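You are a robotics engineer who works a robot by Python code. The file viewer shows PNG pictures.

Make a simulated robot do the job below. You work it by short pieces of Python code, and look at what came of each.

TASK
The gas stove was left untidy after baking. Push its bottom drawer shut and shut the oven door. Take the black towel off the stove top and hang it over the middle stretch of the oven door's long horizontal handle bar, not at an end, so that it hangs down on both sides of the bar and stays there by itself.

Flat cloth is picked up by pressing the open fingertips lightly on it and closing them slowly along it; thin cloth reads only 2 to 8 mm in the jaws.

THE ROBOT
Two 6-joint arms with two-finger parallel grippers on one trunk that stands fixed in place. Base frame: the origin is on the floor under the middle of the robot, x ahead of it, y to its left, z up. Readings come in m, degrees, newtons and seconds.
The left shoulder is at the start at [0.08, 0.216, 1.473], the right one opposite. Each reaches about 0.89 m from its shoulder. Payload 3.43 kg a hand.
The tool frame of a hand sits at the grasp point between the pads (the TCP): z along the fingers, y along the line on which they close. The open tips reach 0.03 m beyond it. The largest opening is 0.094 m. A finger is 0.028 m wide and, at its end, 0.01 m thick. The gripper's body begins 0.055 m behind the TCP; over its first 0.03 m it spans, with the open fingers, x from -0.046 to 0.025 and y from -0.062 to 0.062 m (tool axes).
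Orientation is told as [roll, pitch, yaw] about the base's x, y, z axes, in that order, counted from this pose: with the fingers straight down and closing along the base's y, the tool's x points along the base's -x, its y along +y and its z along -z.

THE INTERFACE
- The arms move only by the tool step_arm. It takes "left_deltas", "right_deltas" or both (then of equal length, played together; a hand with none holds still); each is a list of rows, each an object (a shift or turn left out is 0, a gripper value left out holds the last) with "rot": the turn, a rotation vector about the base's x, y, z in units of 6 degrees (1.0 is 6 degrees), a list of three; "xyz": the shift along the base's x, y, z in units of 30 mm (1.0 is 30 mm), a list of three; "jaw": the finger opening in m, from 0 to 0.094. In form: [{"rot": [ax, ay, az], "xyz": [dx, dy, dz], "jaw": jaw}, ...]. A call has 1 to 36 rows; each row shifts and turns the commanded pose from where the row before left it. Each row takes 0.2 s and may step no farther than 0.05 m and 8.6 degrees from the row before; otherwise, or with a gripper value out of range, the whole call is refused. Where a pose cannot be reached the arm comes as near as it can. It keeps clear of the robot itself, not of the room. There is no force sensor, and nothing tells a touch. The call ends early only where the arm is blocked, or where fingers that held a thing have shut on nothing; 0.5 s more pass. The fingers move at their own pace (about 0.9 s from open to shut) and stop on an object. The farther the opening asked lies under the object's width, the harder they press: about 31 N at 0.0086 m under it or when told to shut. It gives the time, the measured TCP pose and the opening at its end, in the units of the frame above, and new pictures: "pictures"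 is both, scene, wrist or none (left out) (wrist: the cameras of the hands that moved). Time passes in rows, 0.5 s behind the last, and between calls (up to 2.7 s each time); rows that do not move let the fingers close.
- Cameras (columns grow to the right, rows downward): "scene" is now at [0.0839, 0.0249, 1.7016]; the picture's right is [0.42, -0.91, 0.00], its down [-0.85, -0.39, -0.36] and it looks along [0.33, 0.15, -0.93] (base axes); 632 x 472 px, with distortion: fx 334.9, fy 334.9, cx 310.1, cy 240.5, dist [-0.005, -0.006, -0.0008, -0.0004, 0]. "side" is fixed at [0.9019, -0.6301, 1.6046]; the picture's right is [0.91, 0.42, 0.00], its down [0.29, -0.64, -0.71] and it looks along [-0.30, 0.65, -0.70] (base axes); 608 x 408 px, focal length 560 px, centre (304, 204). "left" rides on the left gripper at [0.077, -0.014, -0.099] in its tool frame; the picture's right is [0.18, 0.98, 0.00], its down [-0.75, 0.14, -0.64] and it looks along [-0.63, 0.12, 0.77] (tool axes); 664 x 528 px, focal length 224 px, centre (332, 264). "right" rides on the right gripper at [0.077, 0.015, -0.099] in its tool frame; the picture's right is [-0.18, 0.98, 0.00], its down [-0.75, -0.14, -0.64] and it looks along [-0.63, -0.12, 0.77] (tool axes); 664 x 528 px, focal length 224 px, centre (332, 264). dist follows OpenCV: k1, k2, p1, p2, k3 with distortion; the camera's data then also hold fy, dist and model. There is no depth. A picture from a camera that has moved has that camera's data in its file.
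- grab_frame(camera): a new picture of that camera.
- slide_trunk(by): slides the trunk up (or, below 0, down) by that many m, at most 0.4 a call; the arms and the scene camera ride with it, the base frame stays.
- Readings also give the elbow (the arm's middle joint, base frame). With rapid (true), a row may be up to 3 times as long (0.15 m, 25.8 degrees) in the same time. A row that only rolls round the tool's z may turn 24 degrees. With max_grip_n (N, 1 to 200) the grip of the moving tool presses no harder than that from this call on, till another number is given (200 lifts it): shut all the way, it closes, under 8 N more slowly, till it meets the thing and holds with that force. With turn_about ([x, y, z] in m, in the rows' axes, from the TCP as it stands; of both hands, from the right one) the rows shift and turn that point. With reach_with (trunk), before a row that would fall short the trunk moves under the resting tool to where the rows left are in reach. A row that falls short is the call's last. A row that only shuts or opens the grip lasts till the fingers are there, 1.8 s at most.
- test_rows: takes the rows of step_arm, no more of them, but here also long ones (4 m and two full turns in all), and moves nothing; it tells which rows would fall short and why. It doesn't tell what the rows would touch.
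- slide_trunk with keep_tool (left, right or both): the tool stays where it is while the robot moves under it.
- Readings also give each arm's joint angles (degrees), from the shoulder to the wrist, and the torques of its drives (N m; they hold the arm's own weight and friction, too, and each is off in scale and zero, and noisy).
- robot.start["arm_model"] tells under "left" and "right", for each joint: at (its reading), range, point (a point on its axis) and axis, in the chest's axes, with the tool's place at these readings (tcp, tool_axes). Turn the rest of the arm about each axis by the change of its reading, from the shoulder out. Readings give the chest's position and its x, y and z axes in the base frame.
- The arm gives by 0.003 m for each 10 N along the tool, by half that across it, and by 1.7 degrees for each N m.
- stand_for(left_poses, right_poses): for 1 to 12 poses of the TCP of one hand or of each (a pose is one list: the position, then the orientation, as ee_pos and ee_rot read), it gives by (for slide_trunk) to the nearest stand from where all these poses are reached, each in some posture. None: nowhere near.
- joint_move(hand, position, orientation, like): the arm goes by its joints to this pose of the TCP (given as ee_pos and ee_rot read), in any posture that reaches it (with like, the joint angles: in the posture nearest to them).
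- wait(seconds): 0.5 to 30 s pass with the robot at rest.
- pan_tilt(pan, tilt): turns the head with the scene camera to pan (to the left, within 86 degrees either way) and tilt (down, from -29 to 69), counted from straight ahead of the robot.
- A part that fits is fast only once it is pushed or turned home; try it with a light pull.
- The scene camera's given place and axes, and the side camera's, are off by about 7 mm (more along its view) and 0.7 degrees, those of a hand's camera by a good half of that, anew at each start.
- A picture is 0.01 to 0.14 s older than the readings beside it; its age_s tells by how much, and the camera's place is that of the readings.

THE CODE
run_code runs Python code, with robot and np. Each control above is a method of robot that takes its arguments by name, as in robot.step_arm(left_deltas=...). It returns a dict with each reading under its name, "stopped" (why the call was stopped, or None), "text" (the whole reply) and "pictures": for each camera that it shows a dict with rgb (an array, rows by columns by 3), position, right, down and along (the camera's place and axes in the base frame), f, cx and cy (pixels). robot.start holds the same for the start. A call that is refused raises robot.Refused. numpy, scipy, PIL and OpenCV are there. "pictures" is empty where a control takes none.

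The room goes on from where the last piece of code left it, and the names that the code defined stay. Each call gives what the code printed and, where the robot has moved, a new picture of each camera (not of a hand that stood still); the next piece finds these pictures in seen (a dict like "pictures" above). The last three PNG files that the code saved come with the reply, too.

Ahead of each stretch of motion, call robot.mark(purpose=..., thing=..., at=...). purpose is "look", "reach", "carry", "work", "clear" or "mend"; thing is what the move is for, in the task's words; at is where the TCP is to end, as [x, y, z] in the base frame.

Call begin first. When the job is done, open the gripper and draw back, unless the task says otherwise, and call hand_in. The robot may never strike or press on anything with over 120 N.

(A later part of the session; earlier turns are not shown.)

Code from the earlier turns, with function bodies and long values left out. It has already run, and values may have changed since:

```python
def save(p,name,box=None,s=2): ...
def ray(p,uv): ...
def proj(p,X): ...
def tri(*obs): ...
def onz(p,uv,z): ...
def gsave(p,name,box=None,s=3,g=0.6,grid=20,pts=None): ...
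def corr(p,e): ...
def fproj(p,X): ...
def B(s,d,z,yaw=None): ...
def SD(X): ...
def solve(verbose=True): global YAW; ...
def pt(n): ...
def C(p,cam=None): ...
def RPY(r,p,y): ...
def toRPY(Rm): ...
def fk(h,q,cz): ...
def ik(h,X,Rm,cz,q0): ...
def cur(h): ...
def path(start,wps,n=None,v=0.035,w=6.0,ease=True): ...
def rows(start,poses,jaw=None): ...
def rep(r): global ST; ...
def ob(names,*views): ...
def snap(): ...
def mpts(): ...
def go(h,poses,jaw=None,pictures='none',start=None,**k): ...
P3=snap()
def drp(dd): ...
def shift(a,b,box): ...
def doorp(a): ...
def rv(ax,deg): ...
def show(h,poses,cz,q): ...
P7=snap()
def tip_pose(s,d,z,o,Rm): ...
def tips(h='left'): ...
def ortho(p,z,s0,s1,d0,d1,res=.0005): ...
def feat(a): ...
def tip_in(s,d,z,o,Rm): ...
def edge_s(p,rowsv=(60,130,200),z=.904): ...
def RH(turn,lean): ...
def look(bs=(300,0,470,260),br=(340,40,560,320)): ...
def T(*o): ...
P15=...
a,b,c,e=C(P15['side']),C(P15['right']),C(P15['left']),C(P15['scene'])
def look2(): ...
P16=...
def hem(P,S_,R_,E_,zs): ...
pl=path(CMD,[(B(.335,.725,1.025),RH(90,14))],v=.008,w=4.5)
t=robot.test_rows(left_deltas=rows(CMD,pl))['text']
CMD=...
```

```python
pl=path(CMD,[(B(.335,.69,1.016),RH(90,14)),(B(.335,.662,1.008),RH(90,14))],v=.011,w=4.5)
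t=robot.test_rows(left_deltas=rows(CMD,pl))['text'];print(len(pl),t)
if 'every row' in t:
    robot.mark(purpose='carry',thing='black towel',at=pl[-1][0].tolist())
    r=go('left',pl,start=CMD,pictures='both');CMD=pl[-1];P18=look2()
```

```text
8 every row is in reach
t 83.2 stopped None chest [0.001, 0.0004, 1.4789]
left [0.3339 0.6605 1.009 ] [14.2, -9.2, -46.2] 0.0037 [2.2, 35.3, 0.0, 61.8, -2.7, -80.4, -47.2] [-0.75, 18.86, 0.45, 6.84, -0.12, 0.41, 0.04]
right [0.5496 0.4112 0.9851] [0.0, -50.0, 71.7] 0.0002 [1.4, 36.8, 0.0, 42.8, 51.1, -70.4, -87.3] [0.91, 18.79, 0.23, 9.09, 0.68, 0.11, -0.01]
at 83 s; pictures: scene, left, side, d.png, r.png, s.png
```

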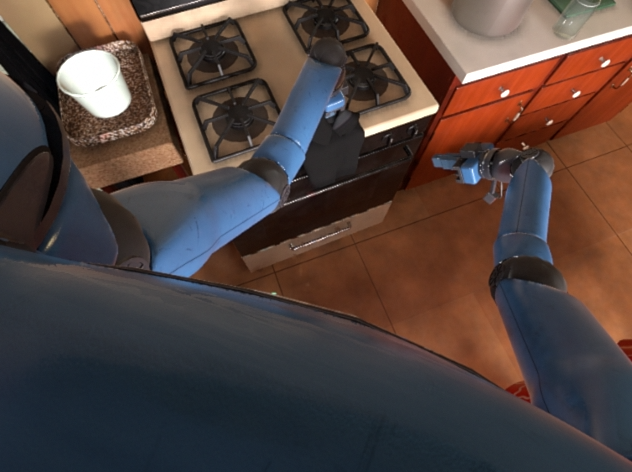

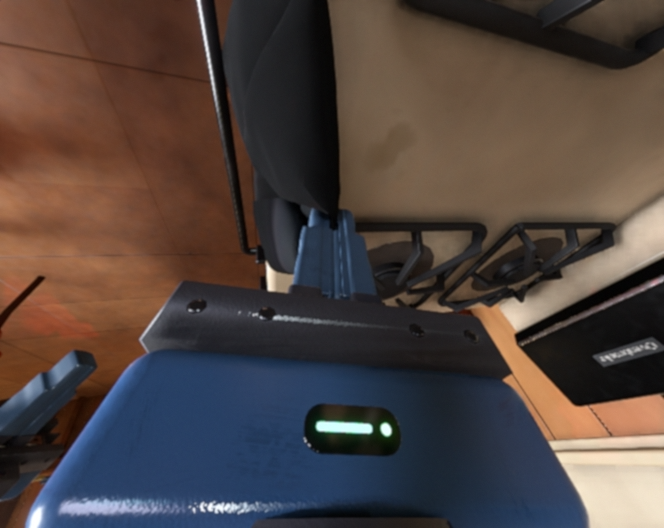

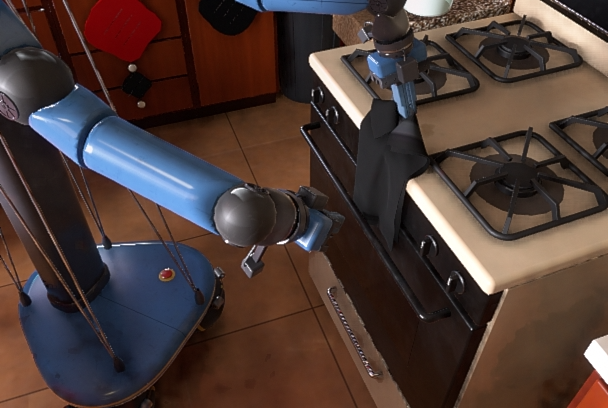

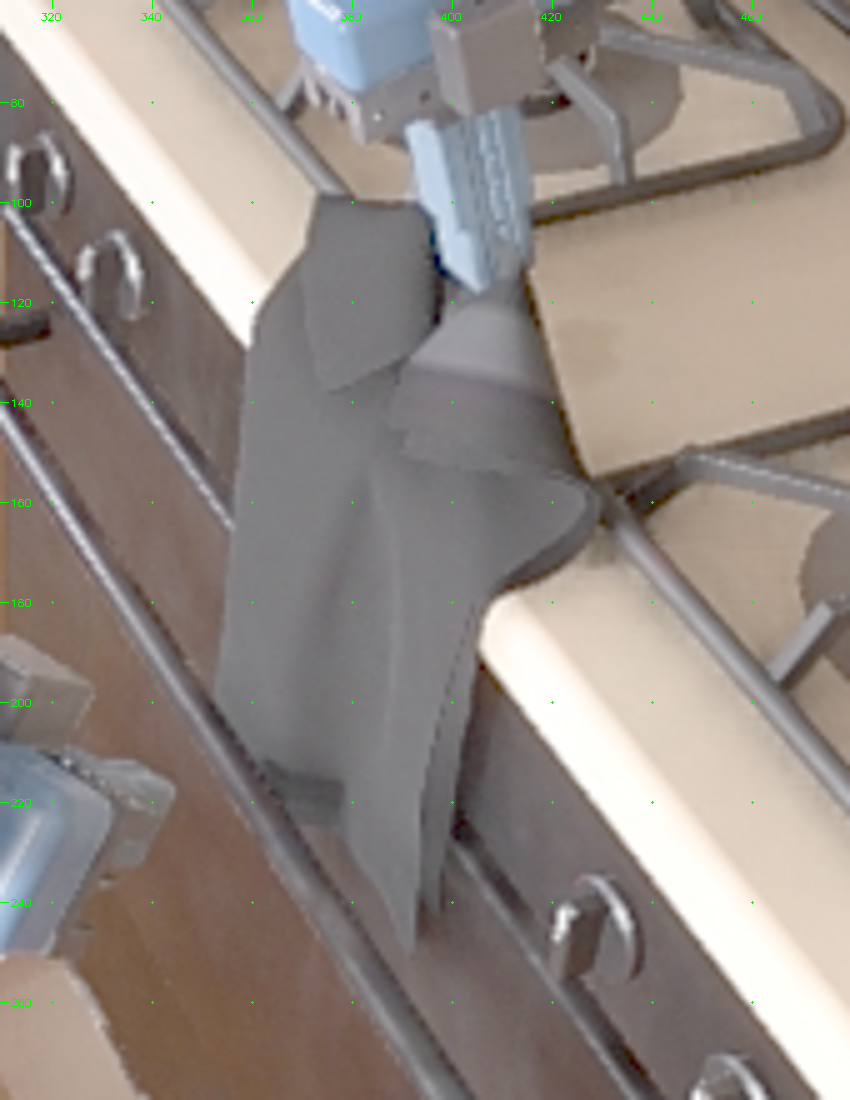

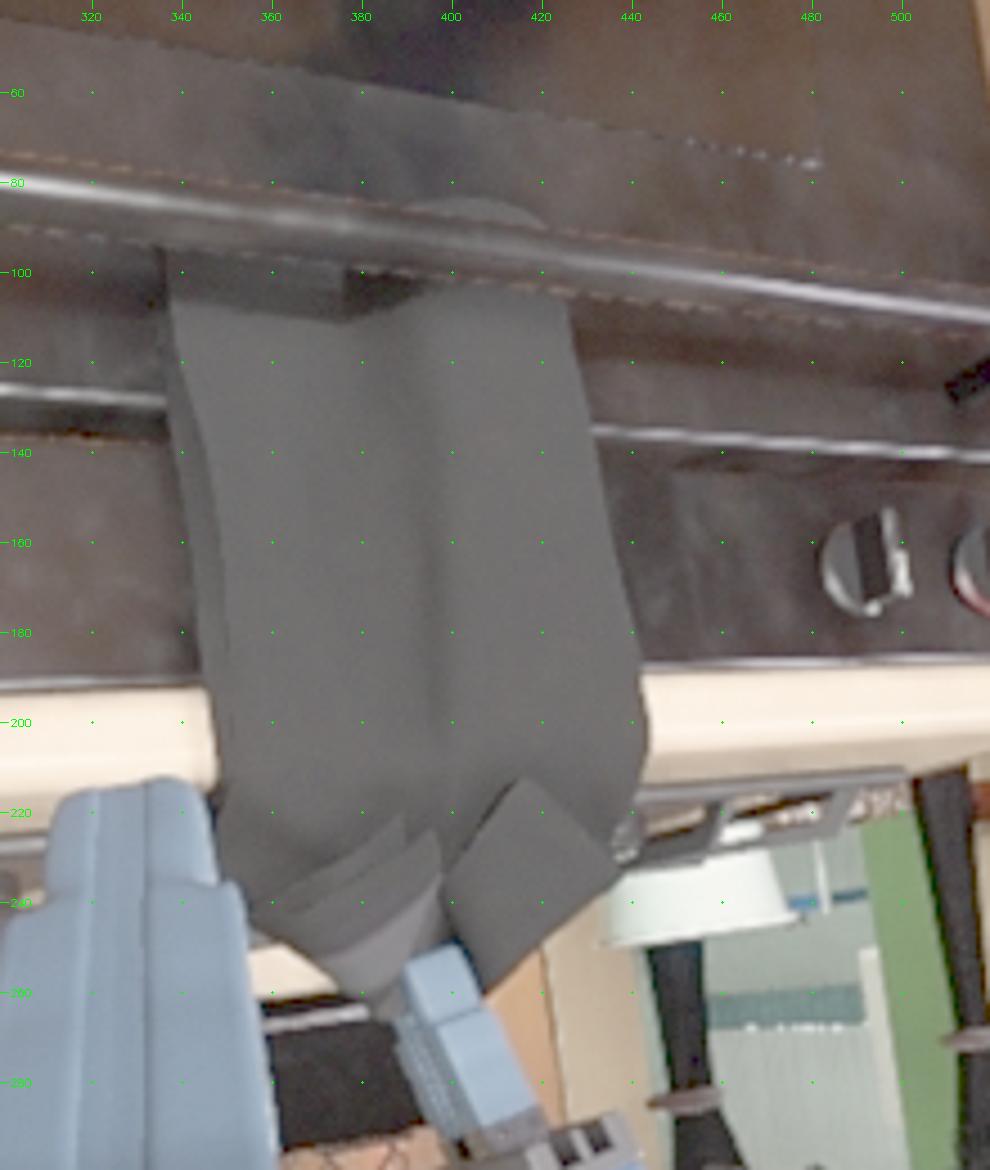

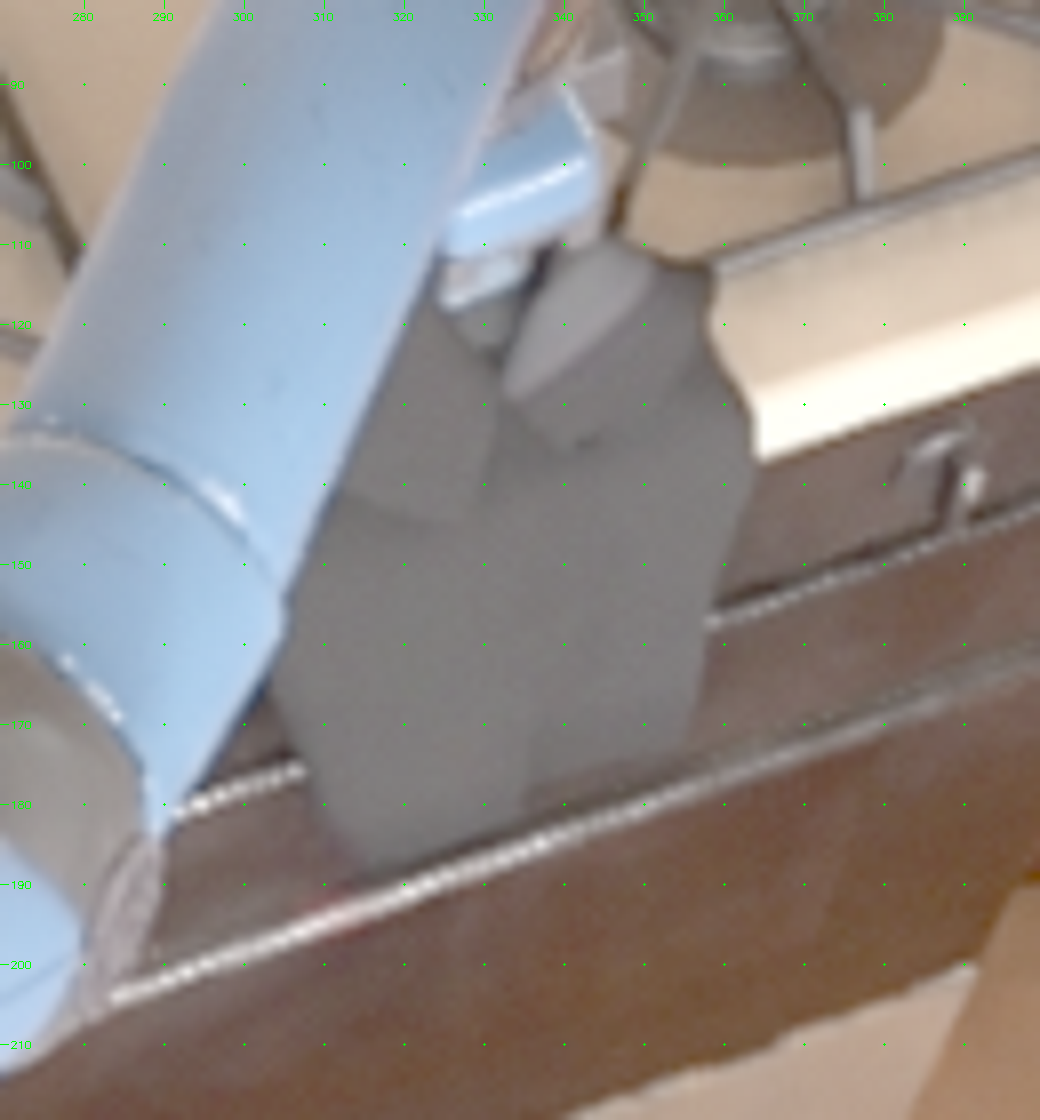

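```python
def TP(s,d,z,lean): 
    Rm=RH(90,lean);return B(s,d,z)-Rm[:,2]*.03,Rm
print(SD(CMD[0]+CMD[1][:,2]*.03))
pl=path(CMD,[TP(.338,.628,.955,14),TP(.334,.595,.92,14),TP(.33,.582,.868,14)],v=.015,w=4.5)
for X,Rm in pl: print(SD(X+Rm[:,2]*.03).round(3),end=' ')
t=robot.test_rows(left_deltas=rows(CMD,pl))['text'];print(len(pl),t)
def look3():
    P={}
    for c in('side','left','right','scene'):
        g=robot.grab_frame(camera=c)['pictures'][c];g['cam']=c;P[c]=g
    gsave(C(P['side']),'d.png',(290,110,450,330),5,0.4,20)
    gsave(C(P['right']),'r.png',(280,0,520,260),4.5,0.4,20)
    gsave(C(P['scene']),'s.png',(270,110,400,250),8,0.4,10)
    return P
if 'every row' in t:
    robot.mark(purpose='carry',thing='black towel',at=pl[-1][0].tolist())
    r=go('left',pl,start=CMD,pictures='both');CMD=pl[-1];P19=look3()
```

```text
[0.34020945 0.6691474  0.97933336]
[0.34  0.665 0.977] [0.34  0.655 0.972] [0.339 0.643 0.965] [0.338 0.63  0.957] [0.337 0.618 0.947] [0.336 0.607 0.937] [0.335 0.598 0.925] [0.333 0.591 0.912] [0.332 0.587 0.899] [0.331 0.584 0.884] [0.33  0.583 0.873] [0.33  0.582 0.868] 12 every row is in reach
t 86.8 stopped None chest [0.001, 0.0004, 1.4789]
left [0.3234 0.5745 0.8983] [14.2, -9.2, -46.2] 0.0037 [-3.9, 23.8, 0.0, 60.7, -4.7, -68.3, -40.0] [-0.13, 15.92, 0.27, 7.21, 0.03, 0.51, 0.0]
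right [0.5496 0.4111 0.9851] [0.0, -50.0, 71.7] 0.0002 [1.4, 36.8, 0.0, 42.8, 51.1, -70.4, -87.2] [0.62, 19.31, -0.15, 9.34, 0.59, 0.14, 0.17]
at 87 s; pictures: scene, left, side, d.png, r.png, s.png
```

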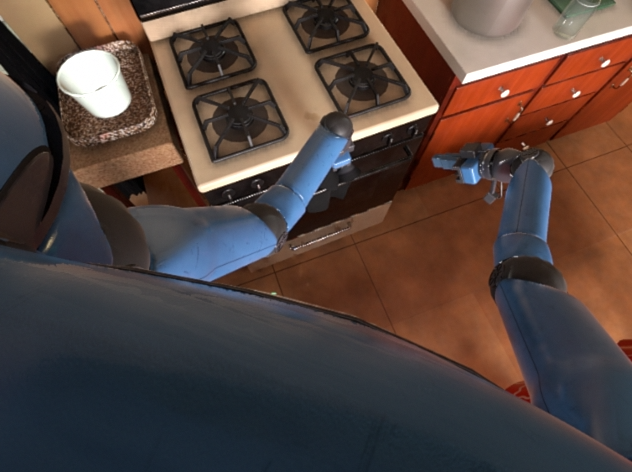

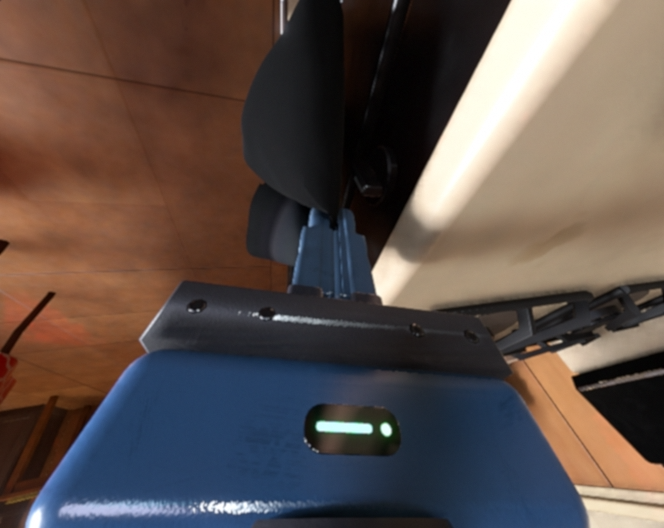

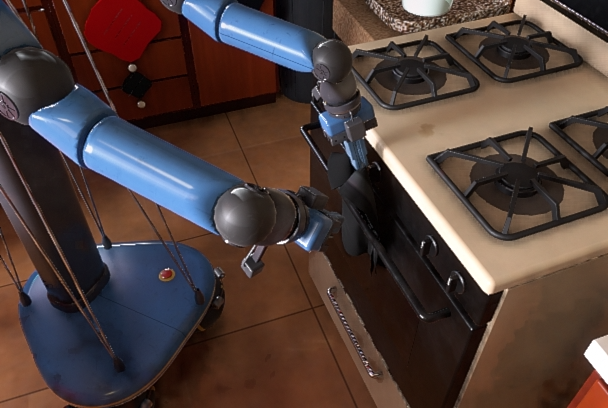

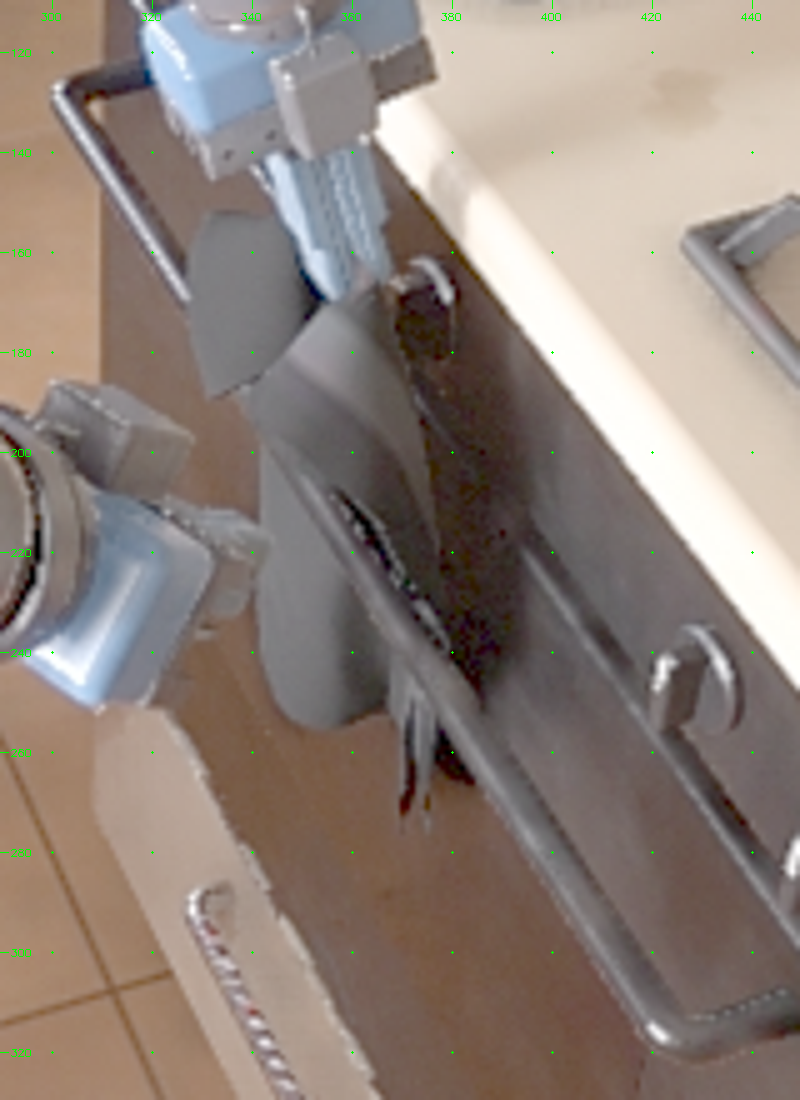

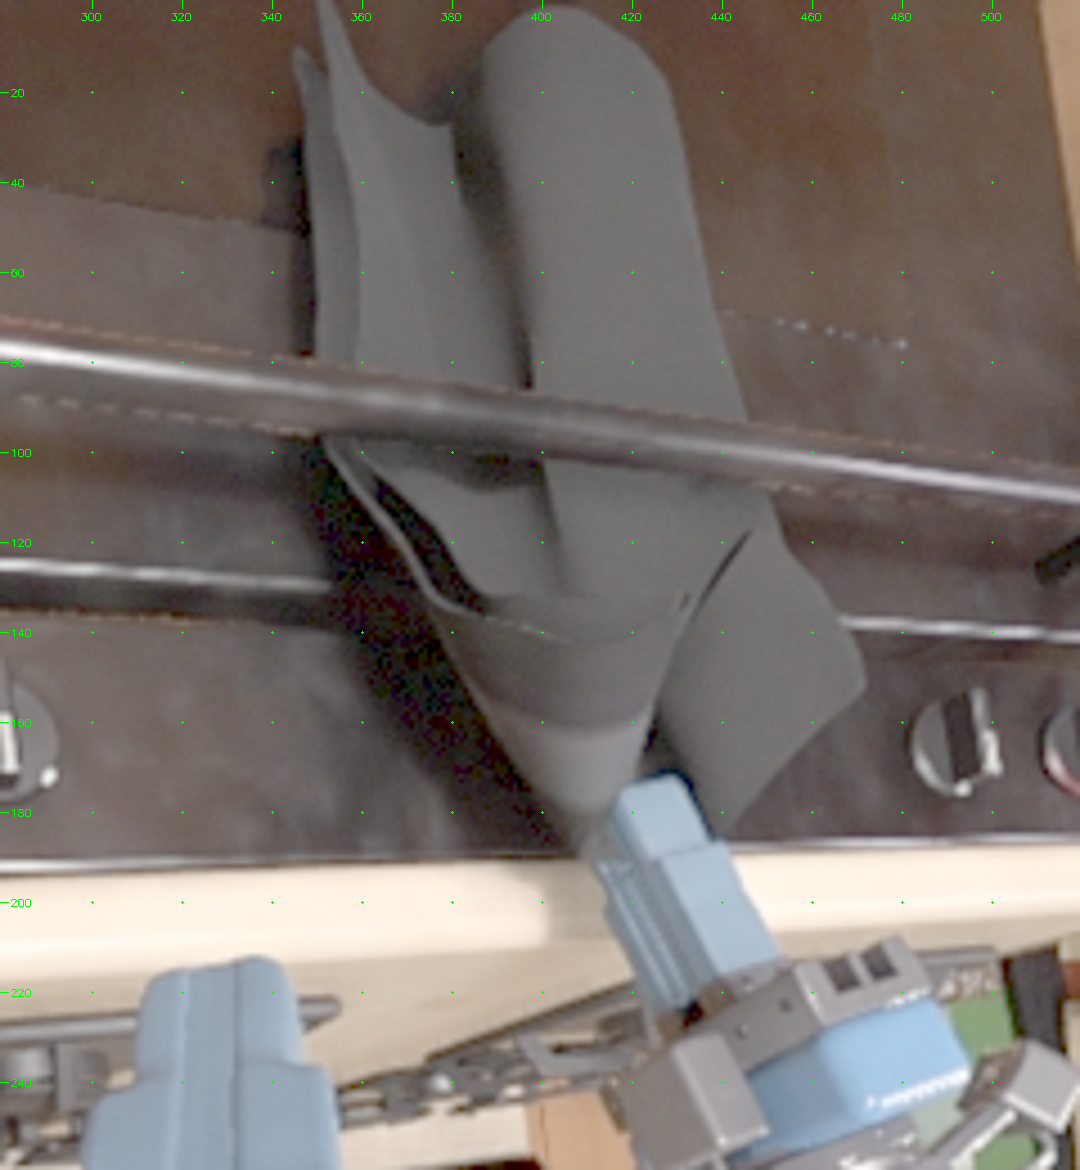

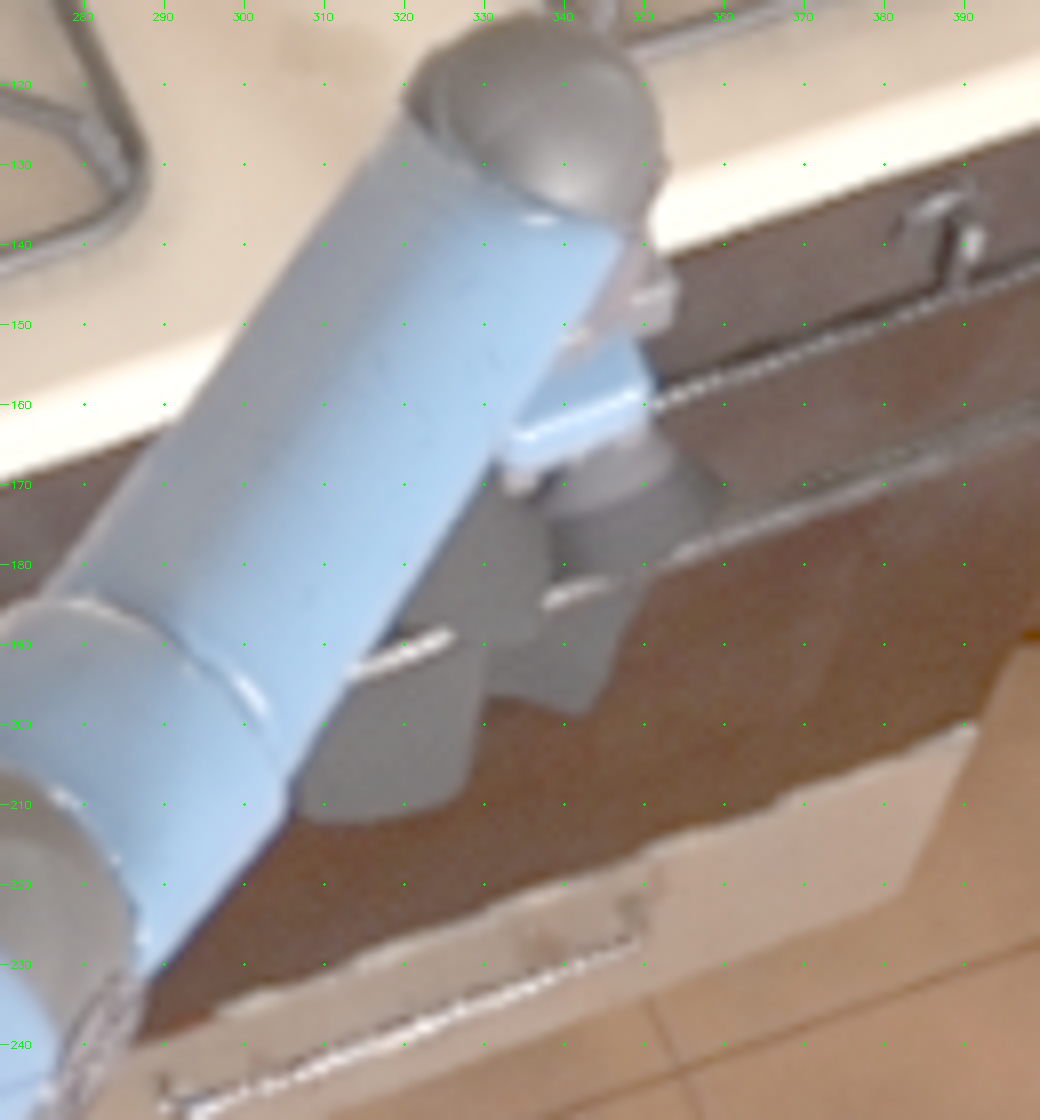

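```python
T((C(P19['side']),(375,276)),(C(P19['right']),(345.5,9)))
def arc(th,extra=0.):
    t=np.radians(th);Lf=.130-.012*t+extra
    d=.583+.012*np.cos(t)-Lf*np.sin(t);z=.738+.012*np.sin(t)+Lf*np.cos(t);return d,z
ths=[9,16,26,38,50,62,74,86,98,110,121,130,137,141]
pl=[TP(.33-.004*th/141,*arc(th,.008*th/141),14+(th-5)/136*31) for th in ths]
print([np.round(arc(th,.008*th/141),3).tolist() for th in ths])
robot.mark(purpose='carry',thing='black towel',at=pl[-1][0].tolist())
r=robot.slide_trunk(by=-0.145,keep_tool='left');rep(r)
t=robot.test_rows(left_deltas=rows(cur('left'),pl))['text'];print(len(pl),t)
if 'every row' in t:
    r=go('left',pl,pictures='both');CMD=pl[-1];P20=look3()
    gsave(C(P20['right']),'r.png',(300,30,600,300),4,0.4,20)
```

```text
[0.401 0.607 0.582] [[0.0, -0.3], [-0.2, -0.5]]
[[0.575, 0.867], [0.559, 0.864], [0.539, 0.857], [0.516, 0.843], [0.497, 0.826], [0.482, 0.805], [0.472, 0.782], [0.467, 0.758], [0.467, 0.734], [0.473, 0.711], [0.481, 0.691], [0.491, 0.676], [0.5, 0.666], [0.505, 0.661]]
t 89.8 stopped None chest [-0.0003, -0.0, 1.3329]
left [0.3241 0.5741 0.8999] [14.2, -9.2, -46.2] 0.0037 [-4.0, 24.3, 0.0, 86.4, -4.4, -94.4, -42.1] [-0.56, 15.6, 0.22, 7.21, -0.06, 0.52, 0.02]
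right [0.5511 0.4115 0.8391] [0.0, -50.0, 71.7] 0.0002 [1.4, 36.7, 0.0, 43.1, 51.0, -70.6, -87.1] [1.56, 18.69, 0.05, 8.76, 0.63, 0.06, 0.19]
14 every row is in reach
t 92.9 stopped None chest [-0.0002, -0.0, 1.3329]
left [0.3198 0.4851 0.6814] [45.2, -7.3, -50.8] 0.0035 [-24.1, 13.7, 0.0, 51.8, -51.5, -49.3, 5.8] [-0.92, 10.92, 0.26, 6.32, -0.6, 0.07, 0.0]
right [0.5512 0.4114 0.8389] [0.0, -50.0, 71.7] 0.0002 [1.4, 36.8, 0.0, 43.1, 51.0, -70.5, -87.1] [1.13, 19.85, 0.42, 9.43, 0.62, 0.08, 0.13]
at 93 s; pictures: scene, right, left, side, d.png, s.png, r.png
```

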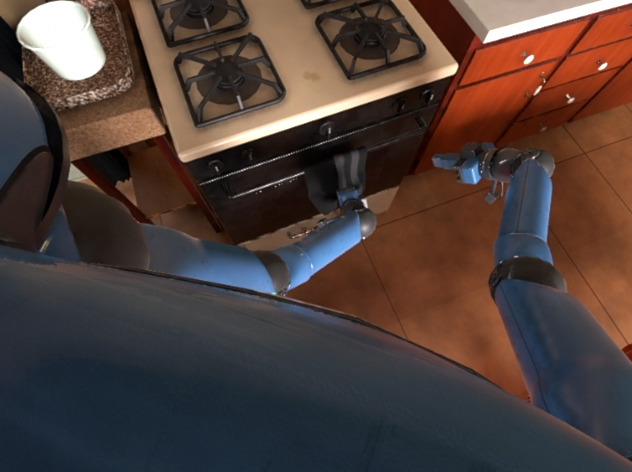

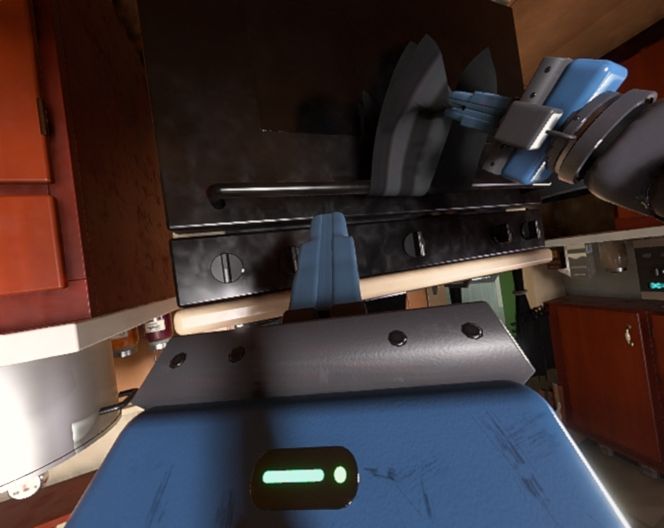

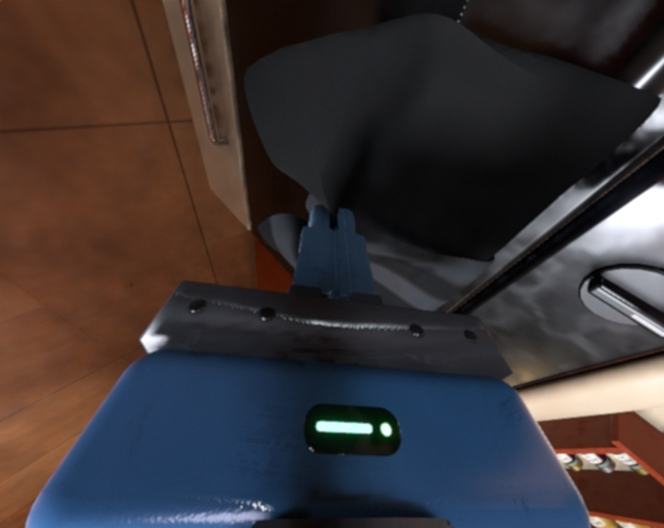

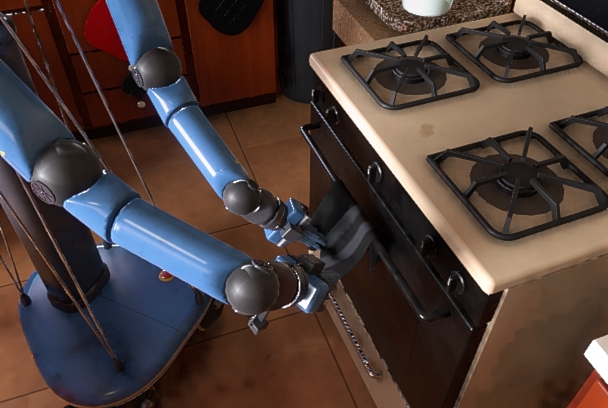

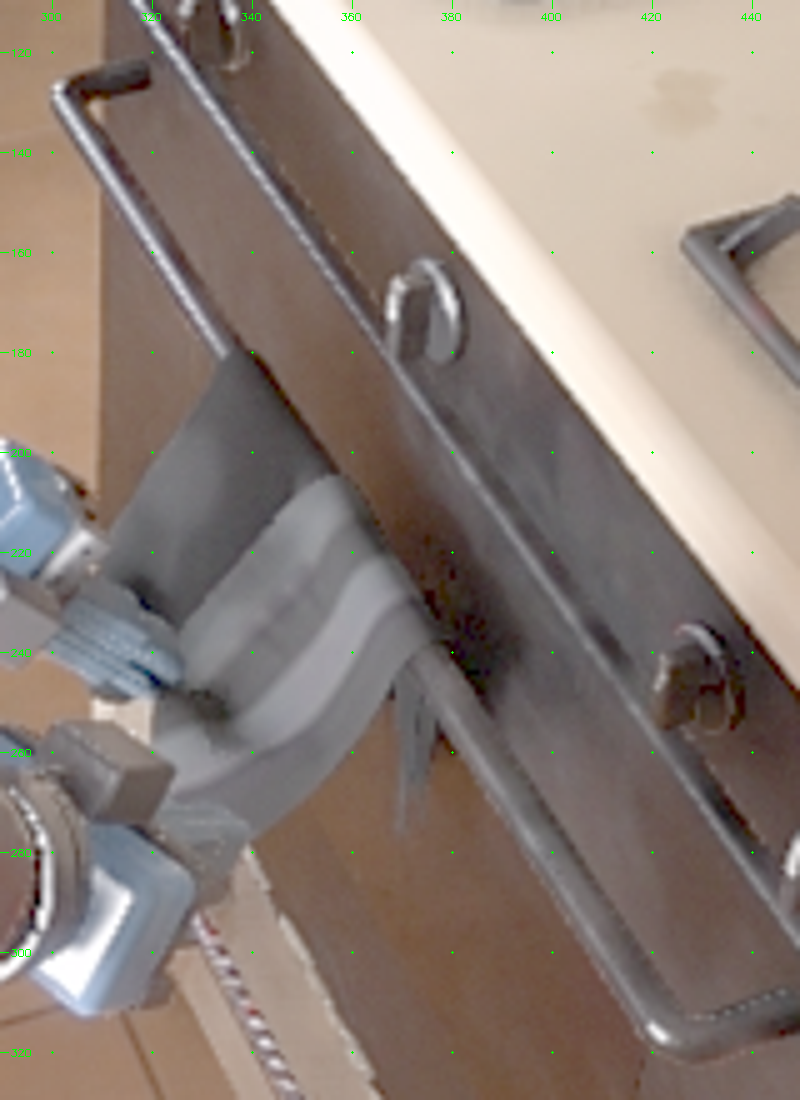

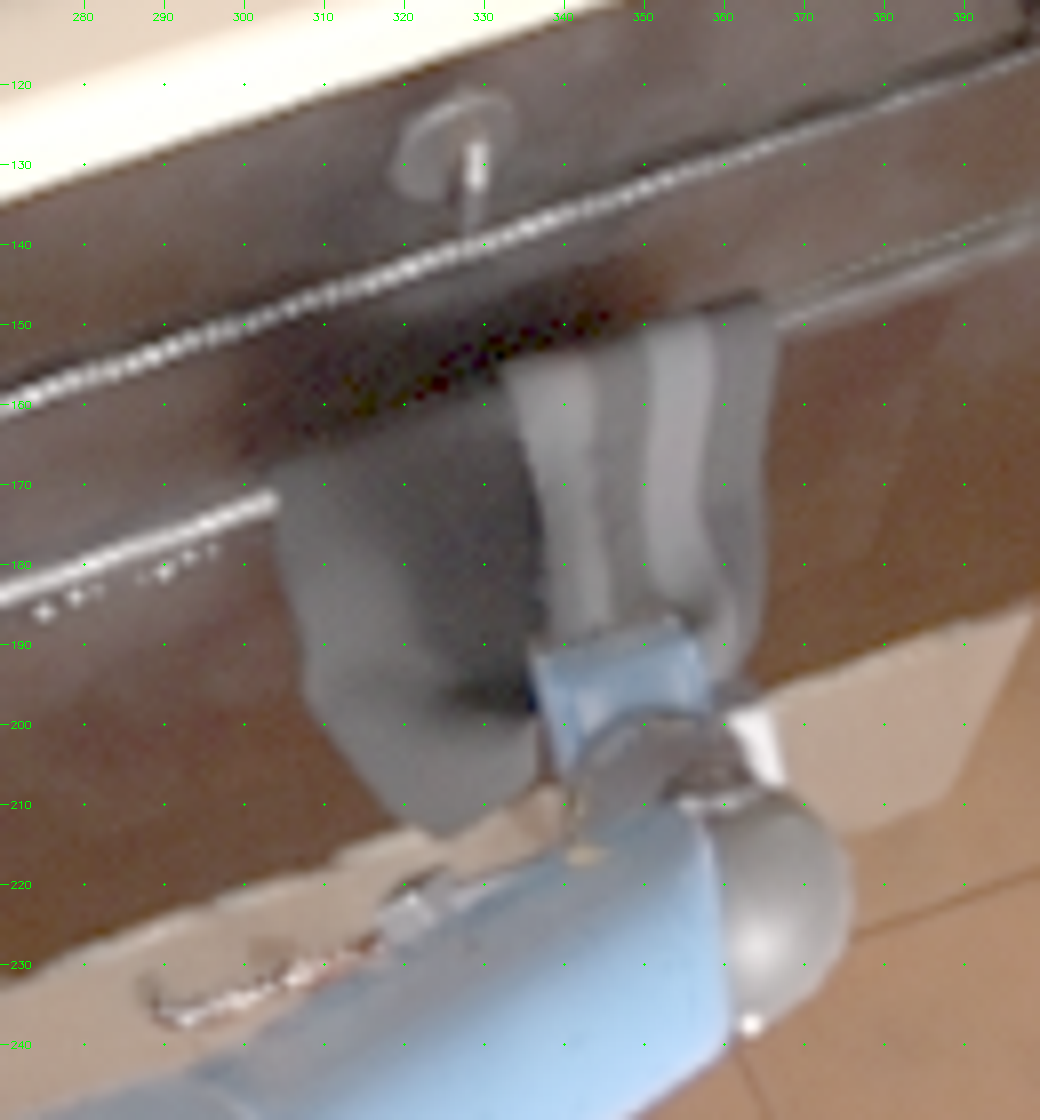

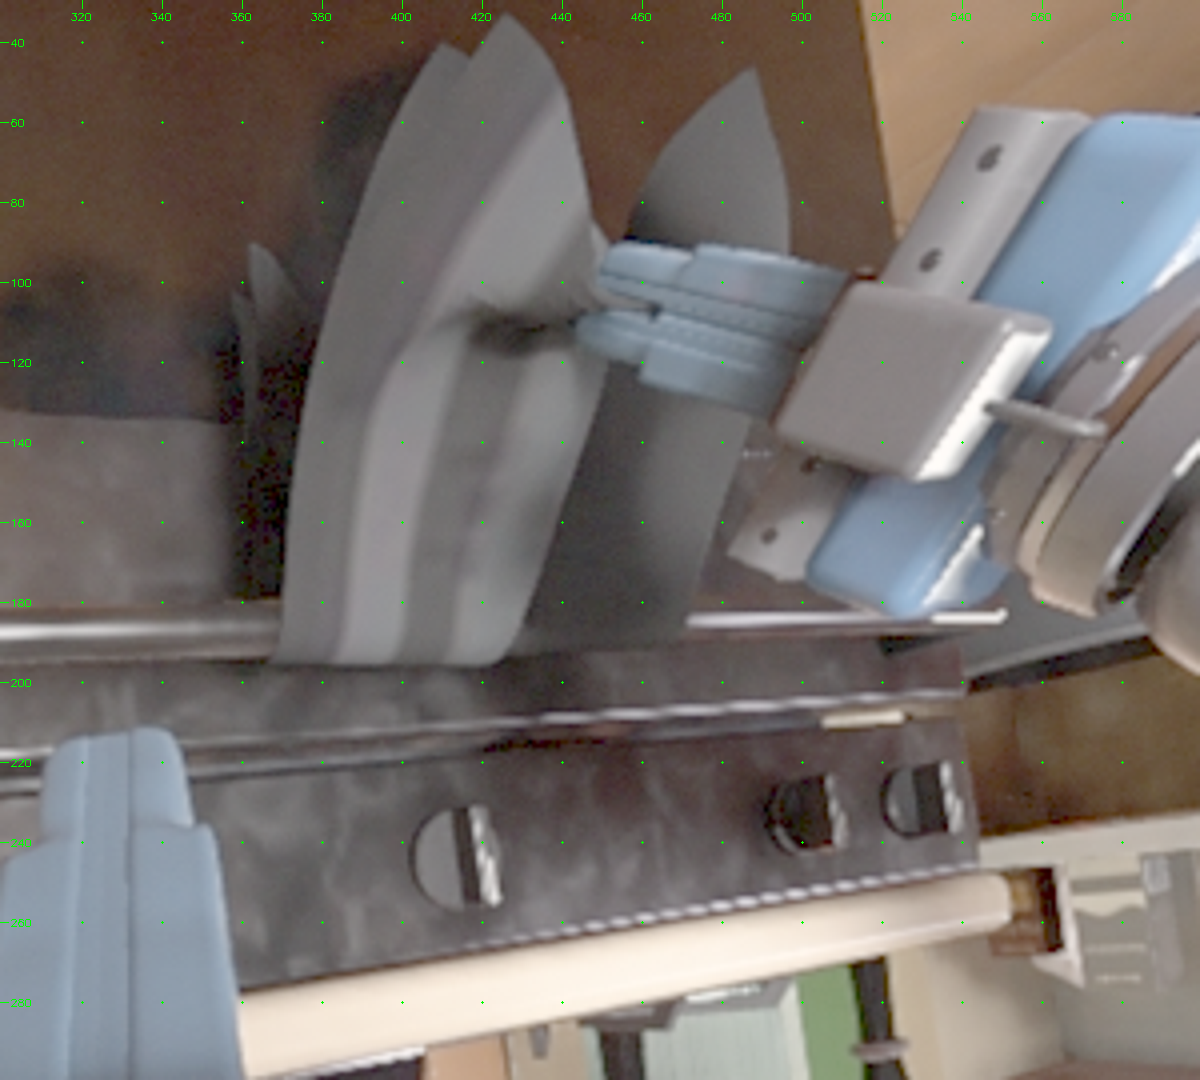

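```python
T((C(P20['side']),(369,276)),(C(P20['right']),(362,90)))
pl=[TP(.326,*arc(th,.008),45) for th in(145,151,156)]
t=robot.test_rows(left_deltas=rows(CMD,pl))['text'];print(t)
if 'every row' in t:
    robot.mark(purpose='carry',thing='black towel',at=pl[-1][0].tolist())
    r=go('left',pl,start=CMD);CMD=pl[-1]
end=(B(.22,.40,.76),RH(80,35))
robot.mark(purpose='clear',thing='black towel',at=end[0].tolist())
r=robot.step_arm(left_deltas=[{'jaw':.04}],pictures='both');rep(r)
P21=look3();gsave(C(P21['right']),'r.png',(300,30,600,300),4,0.4,20)
```

```text
[0.401 0.592 0.585] [[0.3, 0.7], [1.0, 0.7]]
every row is in reach
t 94.2 stopped None chest [-0.0003, -0.0, 1.3329]
left [0.3209 0.5083 0.6666] [45.2, -7.3, -50.8] 0.0035 [-21.0, 18.3, 0.0, 41.6, -55.7, -43.8, 9.7] [-1.16, 12.95, 0.19, 5.48, -0.75, 0.14, 0.1]
right [0.5511 0.4115 0.839 ] [-0.1, -50.0, 71.7] 0.0002 [1.4, 36.7, 0.0, 43.1, 51.0, -70.5, -87.1] [0.78, 18.2, 0.54, 8.65, 0.72, 0.12, 0.18]
t 95.1 stopped None chest [-0.0003, -0.0, 1.3329]
left [0.3211 0.5084 0.6663] [45.2, -7.2, -50.8] 0.0396 [-21.0, 18.4, 0.0, 41.4, -55.7, -43.7, 9.8] [-0.52, 12.49, 0.41, 5.81, -0.63, 0.1, 0.01]
right [0.5512 0.4114 0.8389] [-0.1, -50.0, 71.7] 0.0002 [1.4, 36.8, 0.0, 43.1, 51.1, -70.5, -87.1] [0.14, 18.85, 0.04, 8.37, 0.62, 0.07, 0.24]
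at 95 s; pictures: scene, left, side, d.png, s.png, r.png
```

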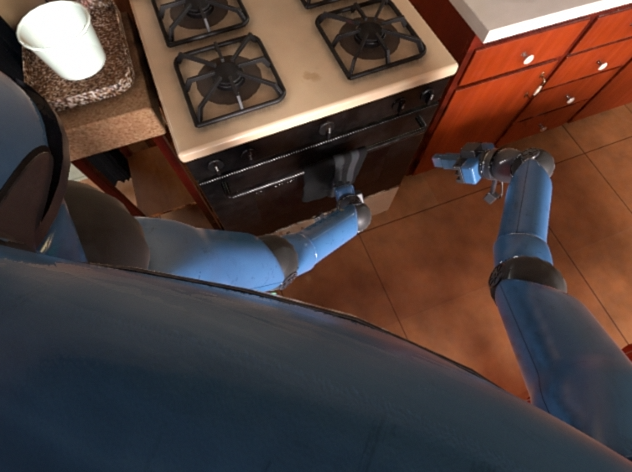

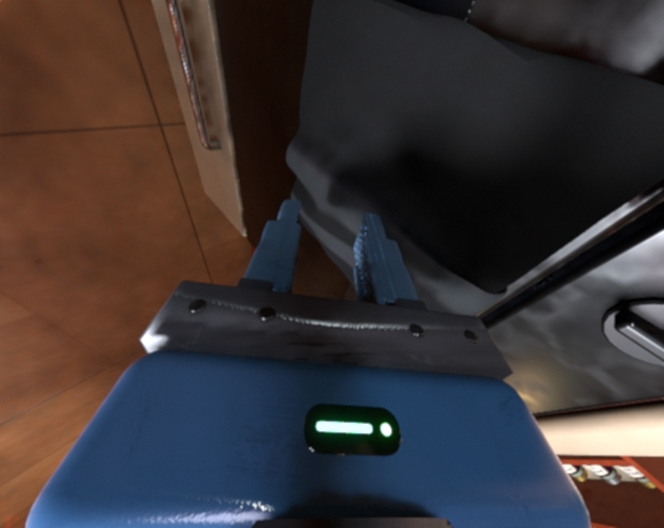

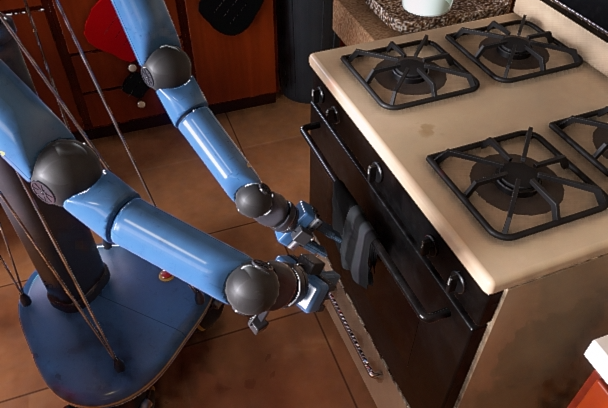

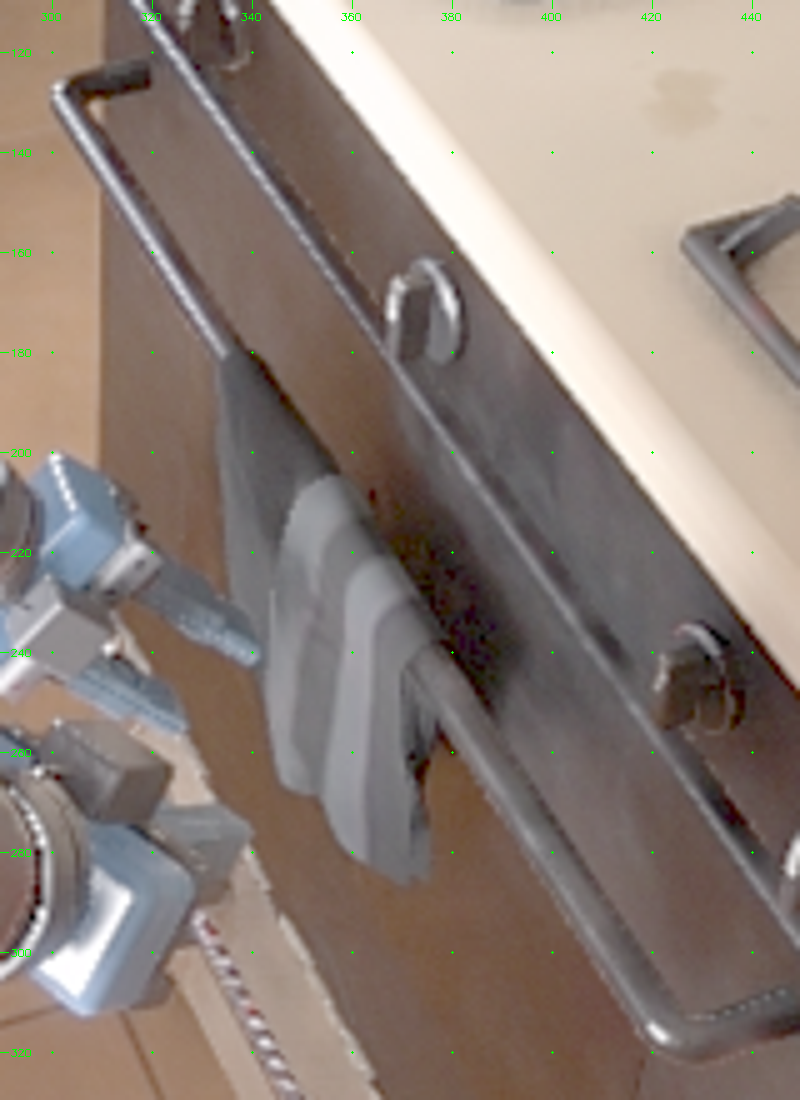

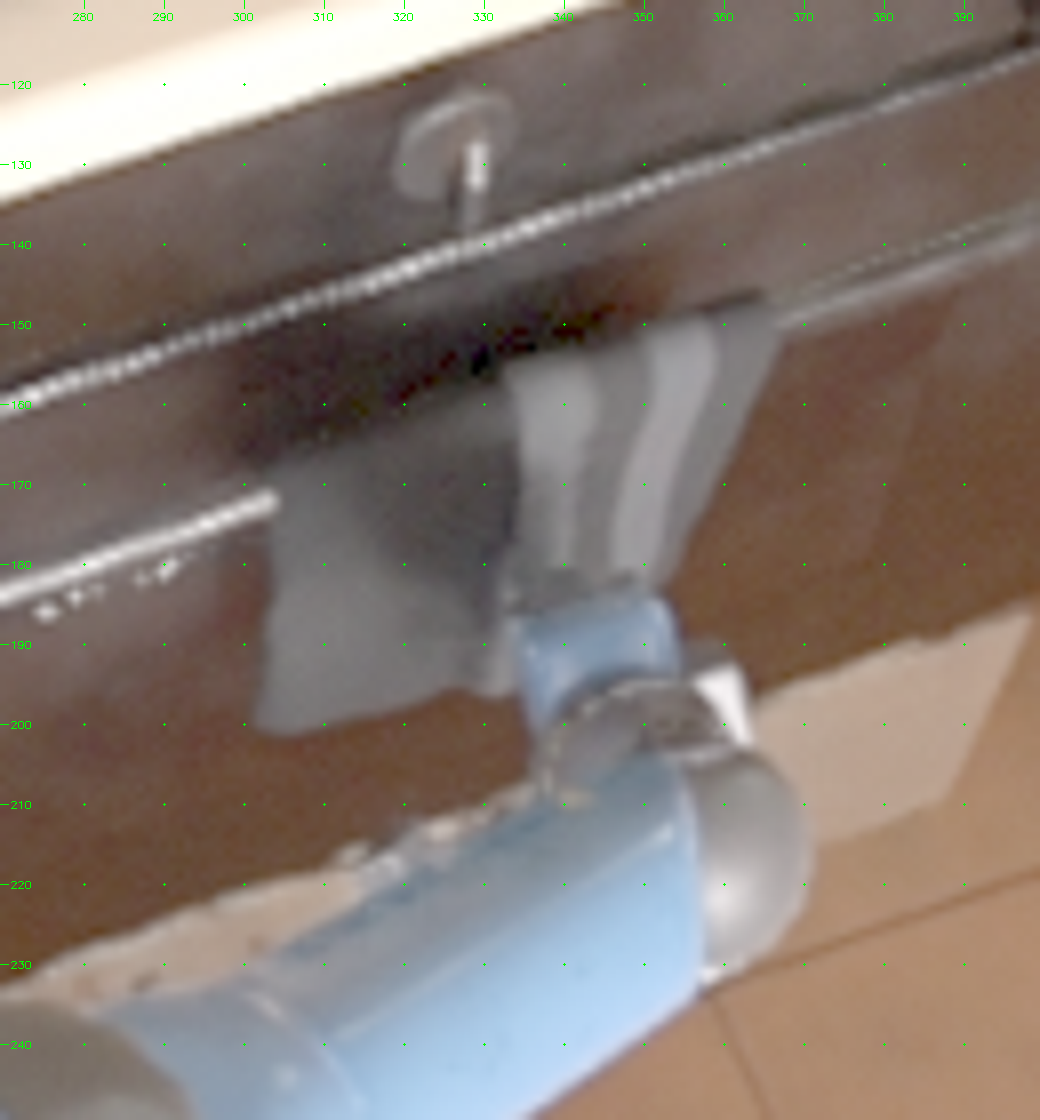

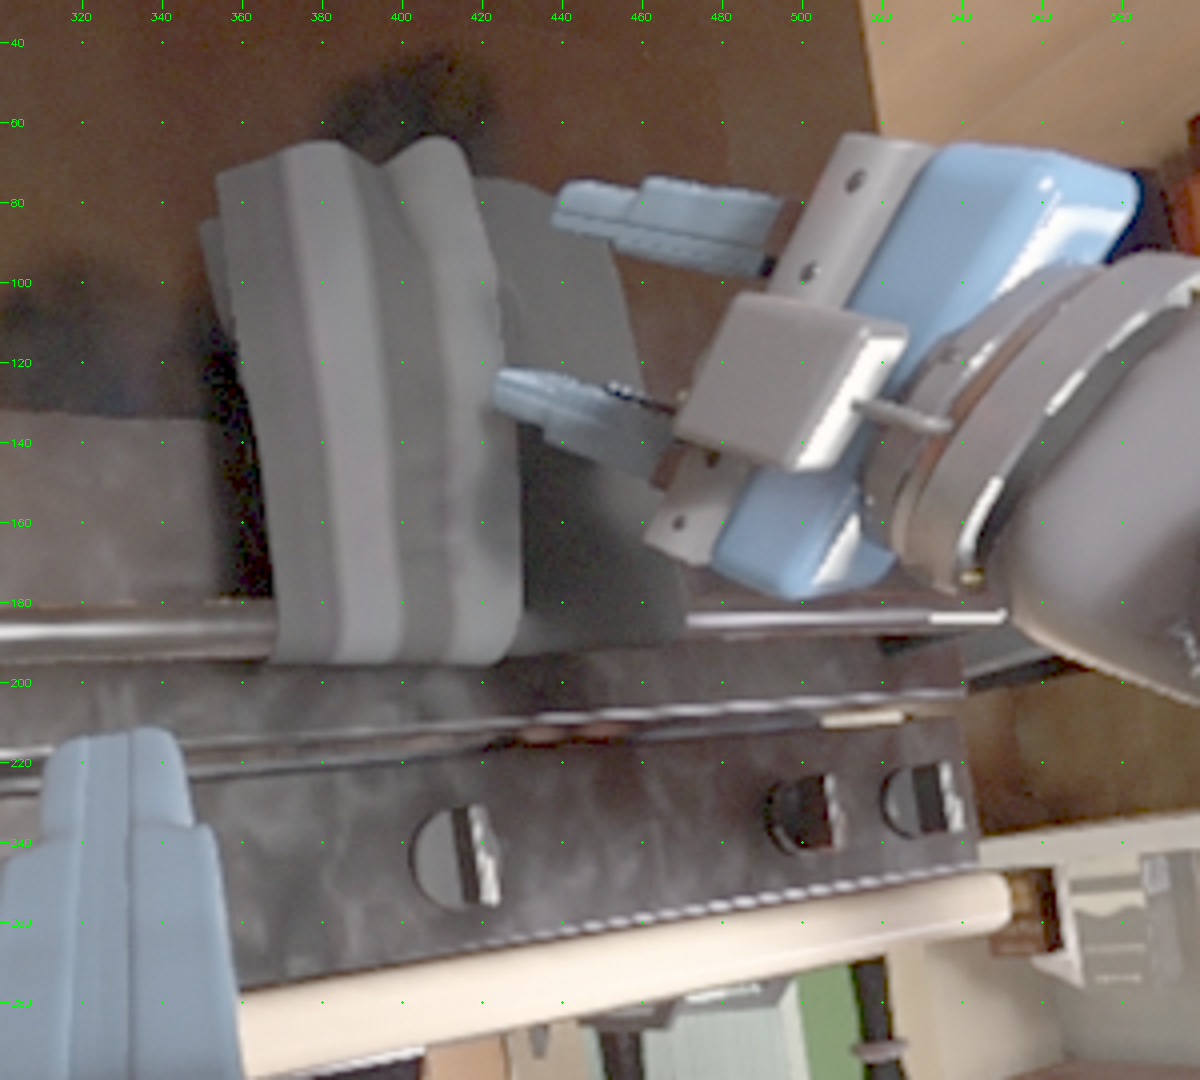

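```python
end=(B(.19,.40,.76),RH(85,30))
pl=path(CMD,[(B(.295,.46,.70),RH(90,42)),end],v=.03)
lr=rows(CMD,pl,{3:.094});rr=[{'jaw':.094} for _ in lr]
t=robot.test_rows(left_deltas=lr,right_deltas=rr)['text'];print(t)
if 'every row' in t:
    robot.mark(purpose='clear',thing='black towel',at=end[0].tolist())
    r=robot.step_arm(left_deltas=lr,right_deltas=rr,pictures='both');rep(r)
    Pa=look3()
    r=robot.wait(seconds=3);rep(r)
    Pb=look3()
    print('towel hem drift px',shift(Pa['right'],Pb['right'],(345,55,460,110)),shift(Pa['side'],Pb['side'],(345,255,385,295)))
    print('door',shift(P7['side'],Pb['side'],(410,300,452,330)),'drawer',shift(P3['side'],Pb['side'],(355,355,385,385)))
    gsave(C(Pb['right']),'r.png',(150,30,600,320),3.2,0.4,20)
    gsave(C(Pb['side']),'d.png',(280,70,520,408),3.6,0.45,0)
    gsave(C(Pb['left']),'s.png',(200,0,664,400),2.6,0.4,20)
```

```text
every row is in reach
t 100.2 stopped None chest [-0.0006, -0.0, 1.3329]
left [0.1914 0.4001 0.7593] [30.8, -11.4, -44.6] 0.0941 [-24.5, -15.1, 0.0, 104.5, -26.6, -70.0, -12.0] [-1.28, 3.47, 0.15, 6.92, -0.55, 0.49, 0.07]
right [0.5508 0.4115 0.8386] [0.2, -50.2, 71.7] 0.094 [1.4, 37.0, 0.0, 42.6, 51.2, -70.5, -87.3] [1.23, 18.25, -0.02, 8.34, 0.49, 0.11, 0.25]
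t 103.2 stopped None chest [-0.0004, -0.0, 1.3329]
left [0.1916 0.4    0.759 ] [30.8, -11.3, -44.6] 0.0941 [-24.6, -15.1, 0.0, 104.5, -26.7, -70.0, -11.9] [-0.9, 3.67, -0.11, 7.11, -0.46, 0.42, 0.05]
right [0.5497 0.4119 0.839 ] [0.2, -50.2, 71.7] 0.094 [1.4, 37.0, 0.0, 42.6, 51.2, -70.5, -87.3] [0.85, 19.17, 0.49, 8.8, 0.64, 0.14, 0.22]
towel hem drift px (1.0, array([0.05, 0.03], dtype=float32)) (0.999, array([-0.01,  0.07], dtype=float32))
door (0.989, array([-0.  , -0.04], dtype=float32)) drawer (0.821, array([-0.09,  0.11], dtype=float32))
at 103 s; pictures: scene, right, left, side, r.png, d.png, s.png
```

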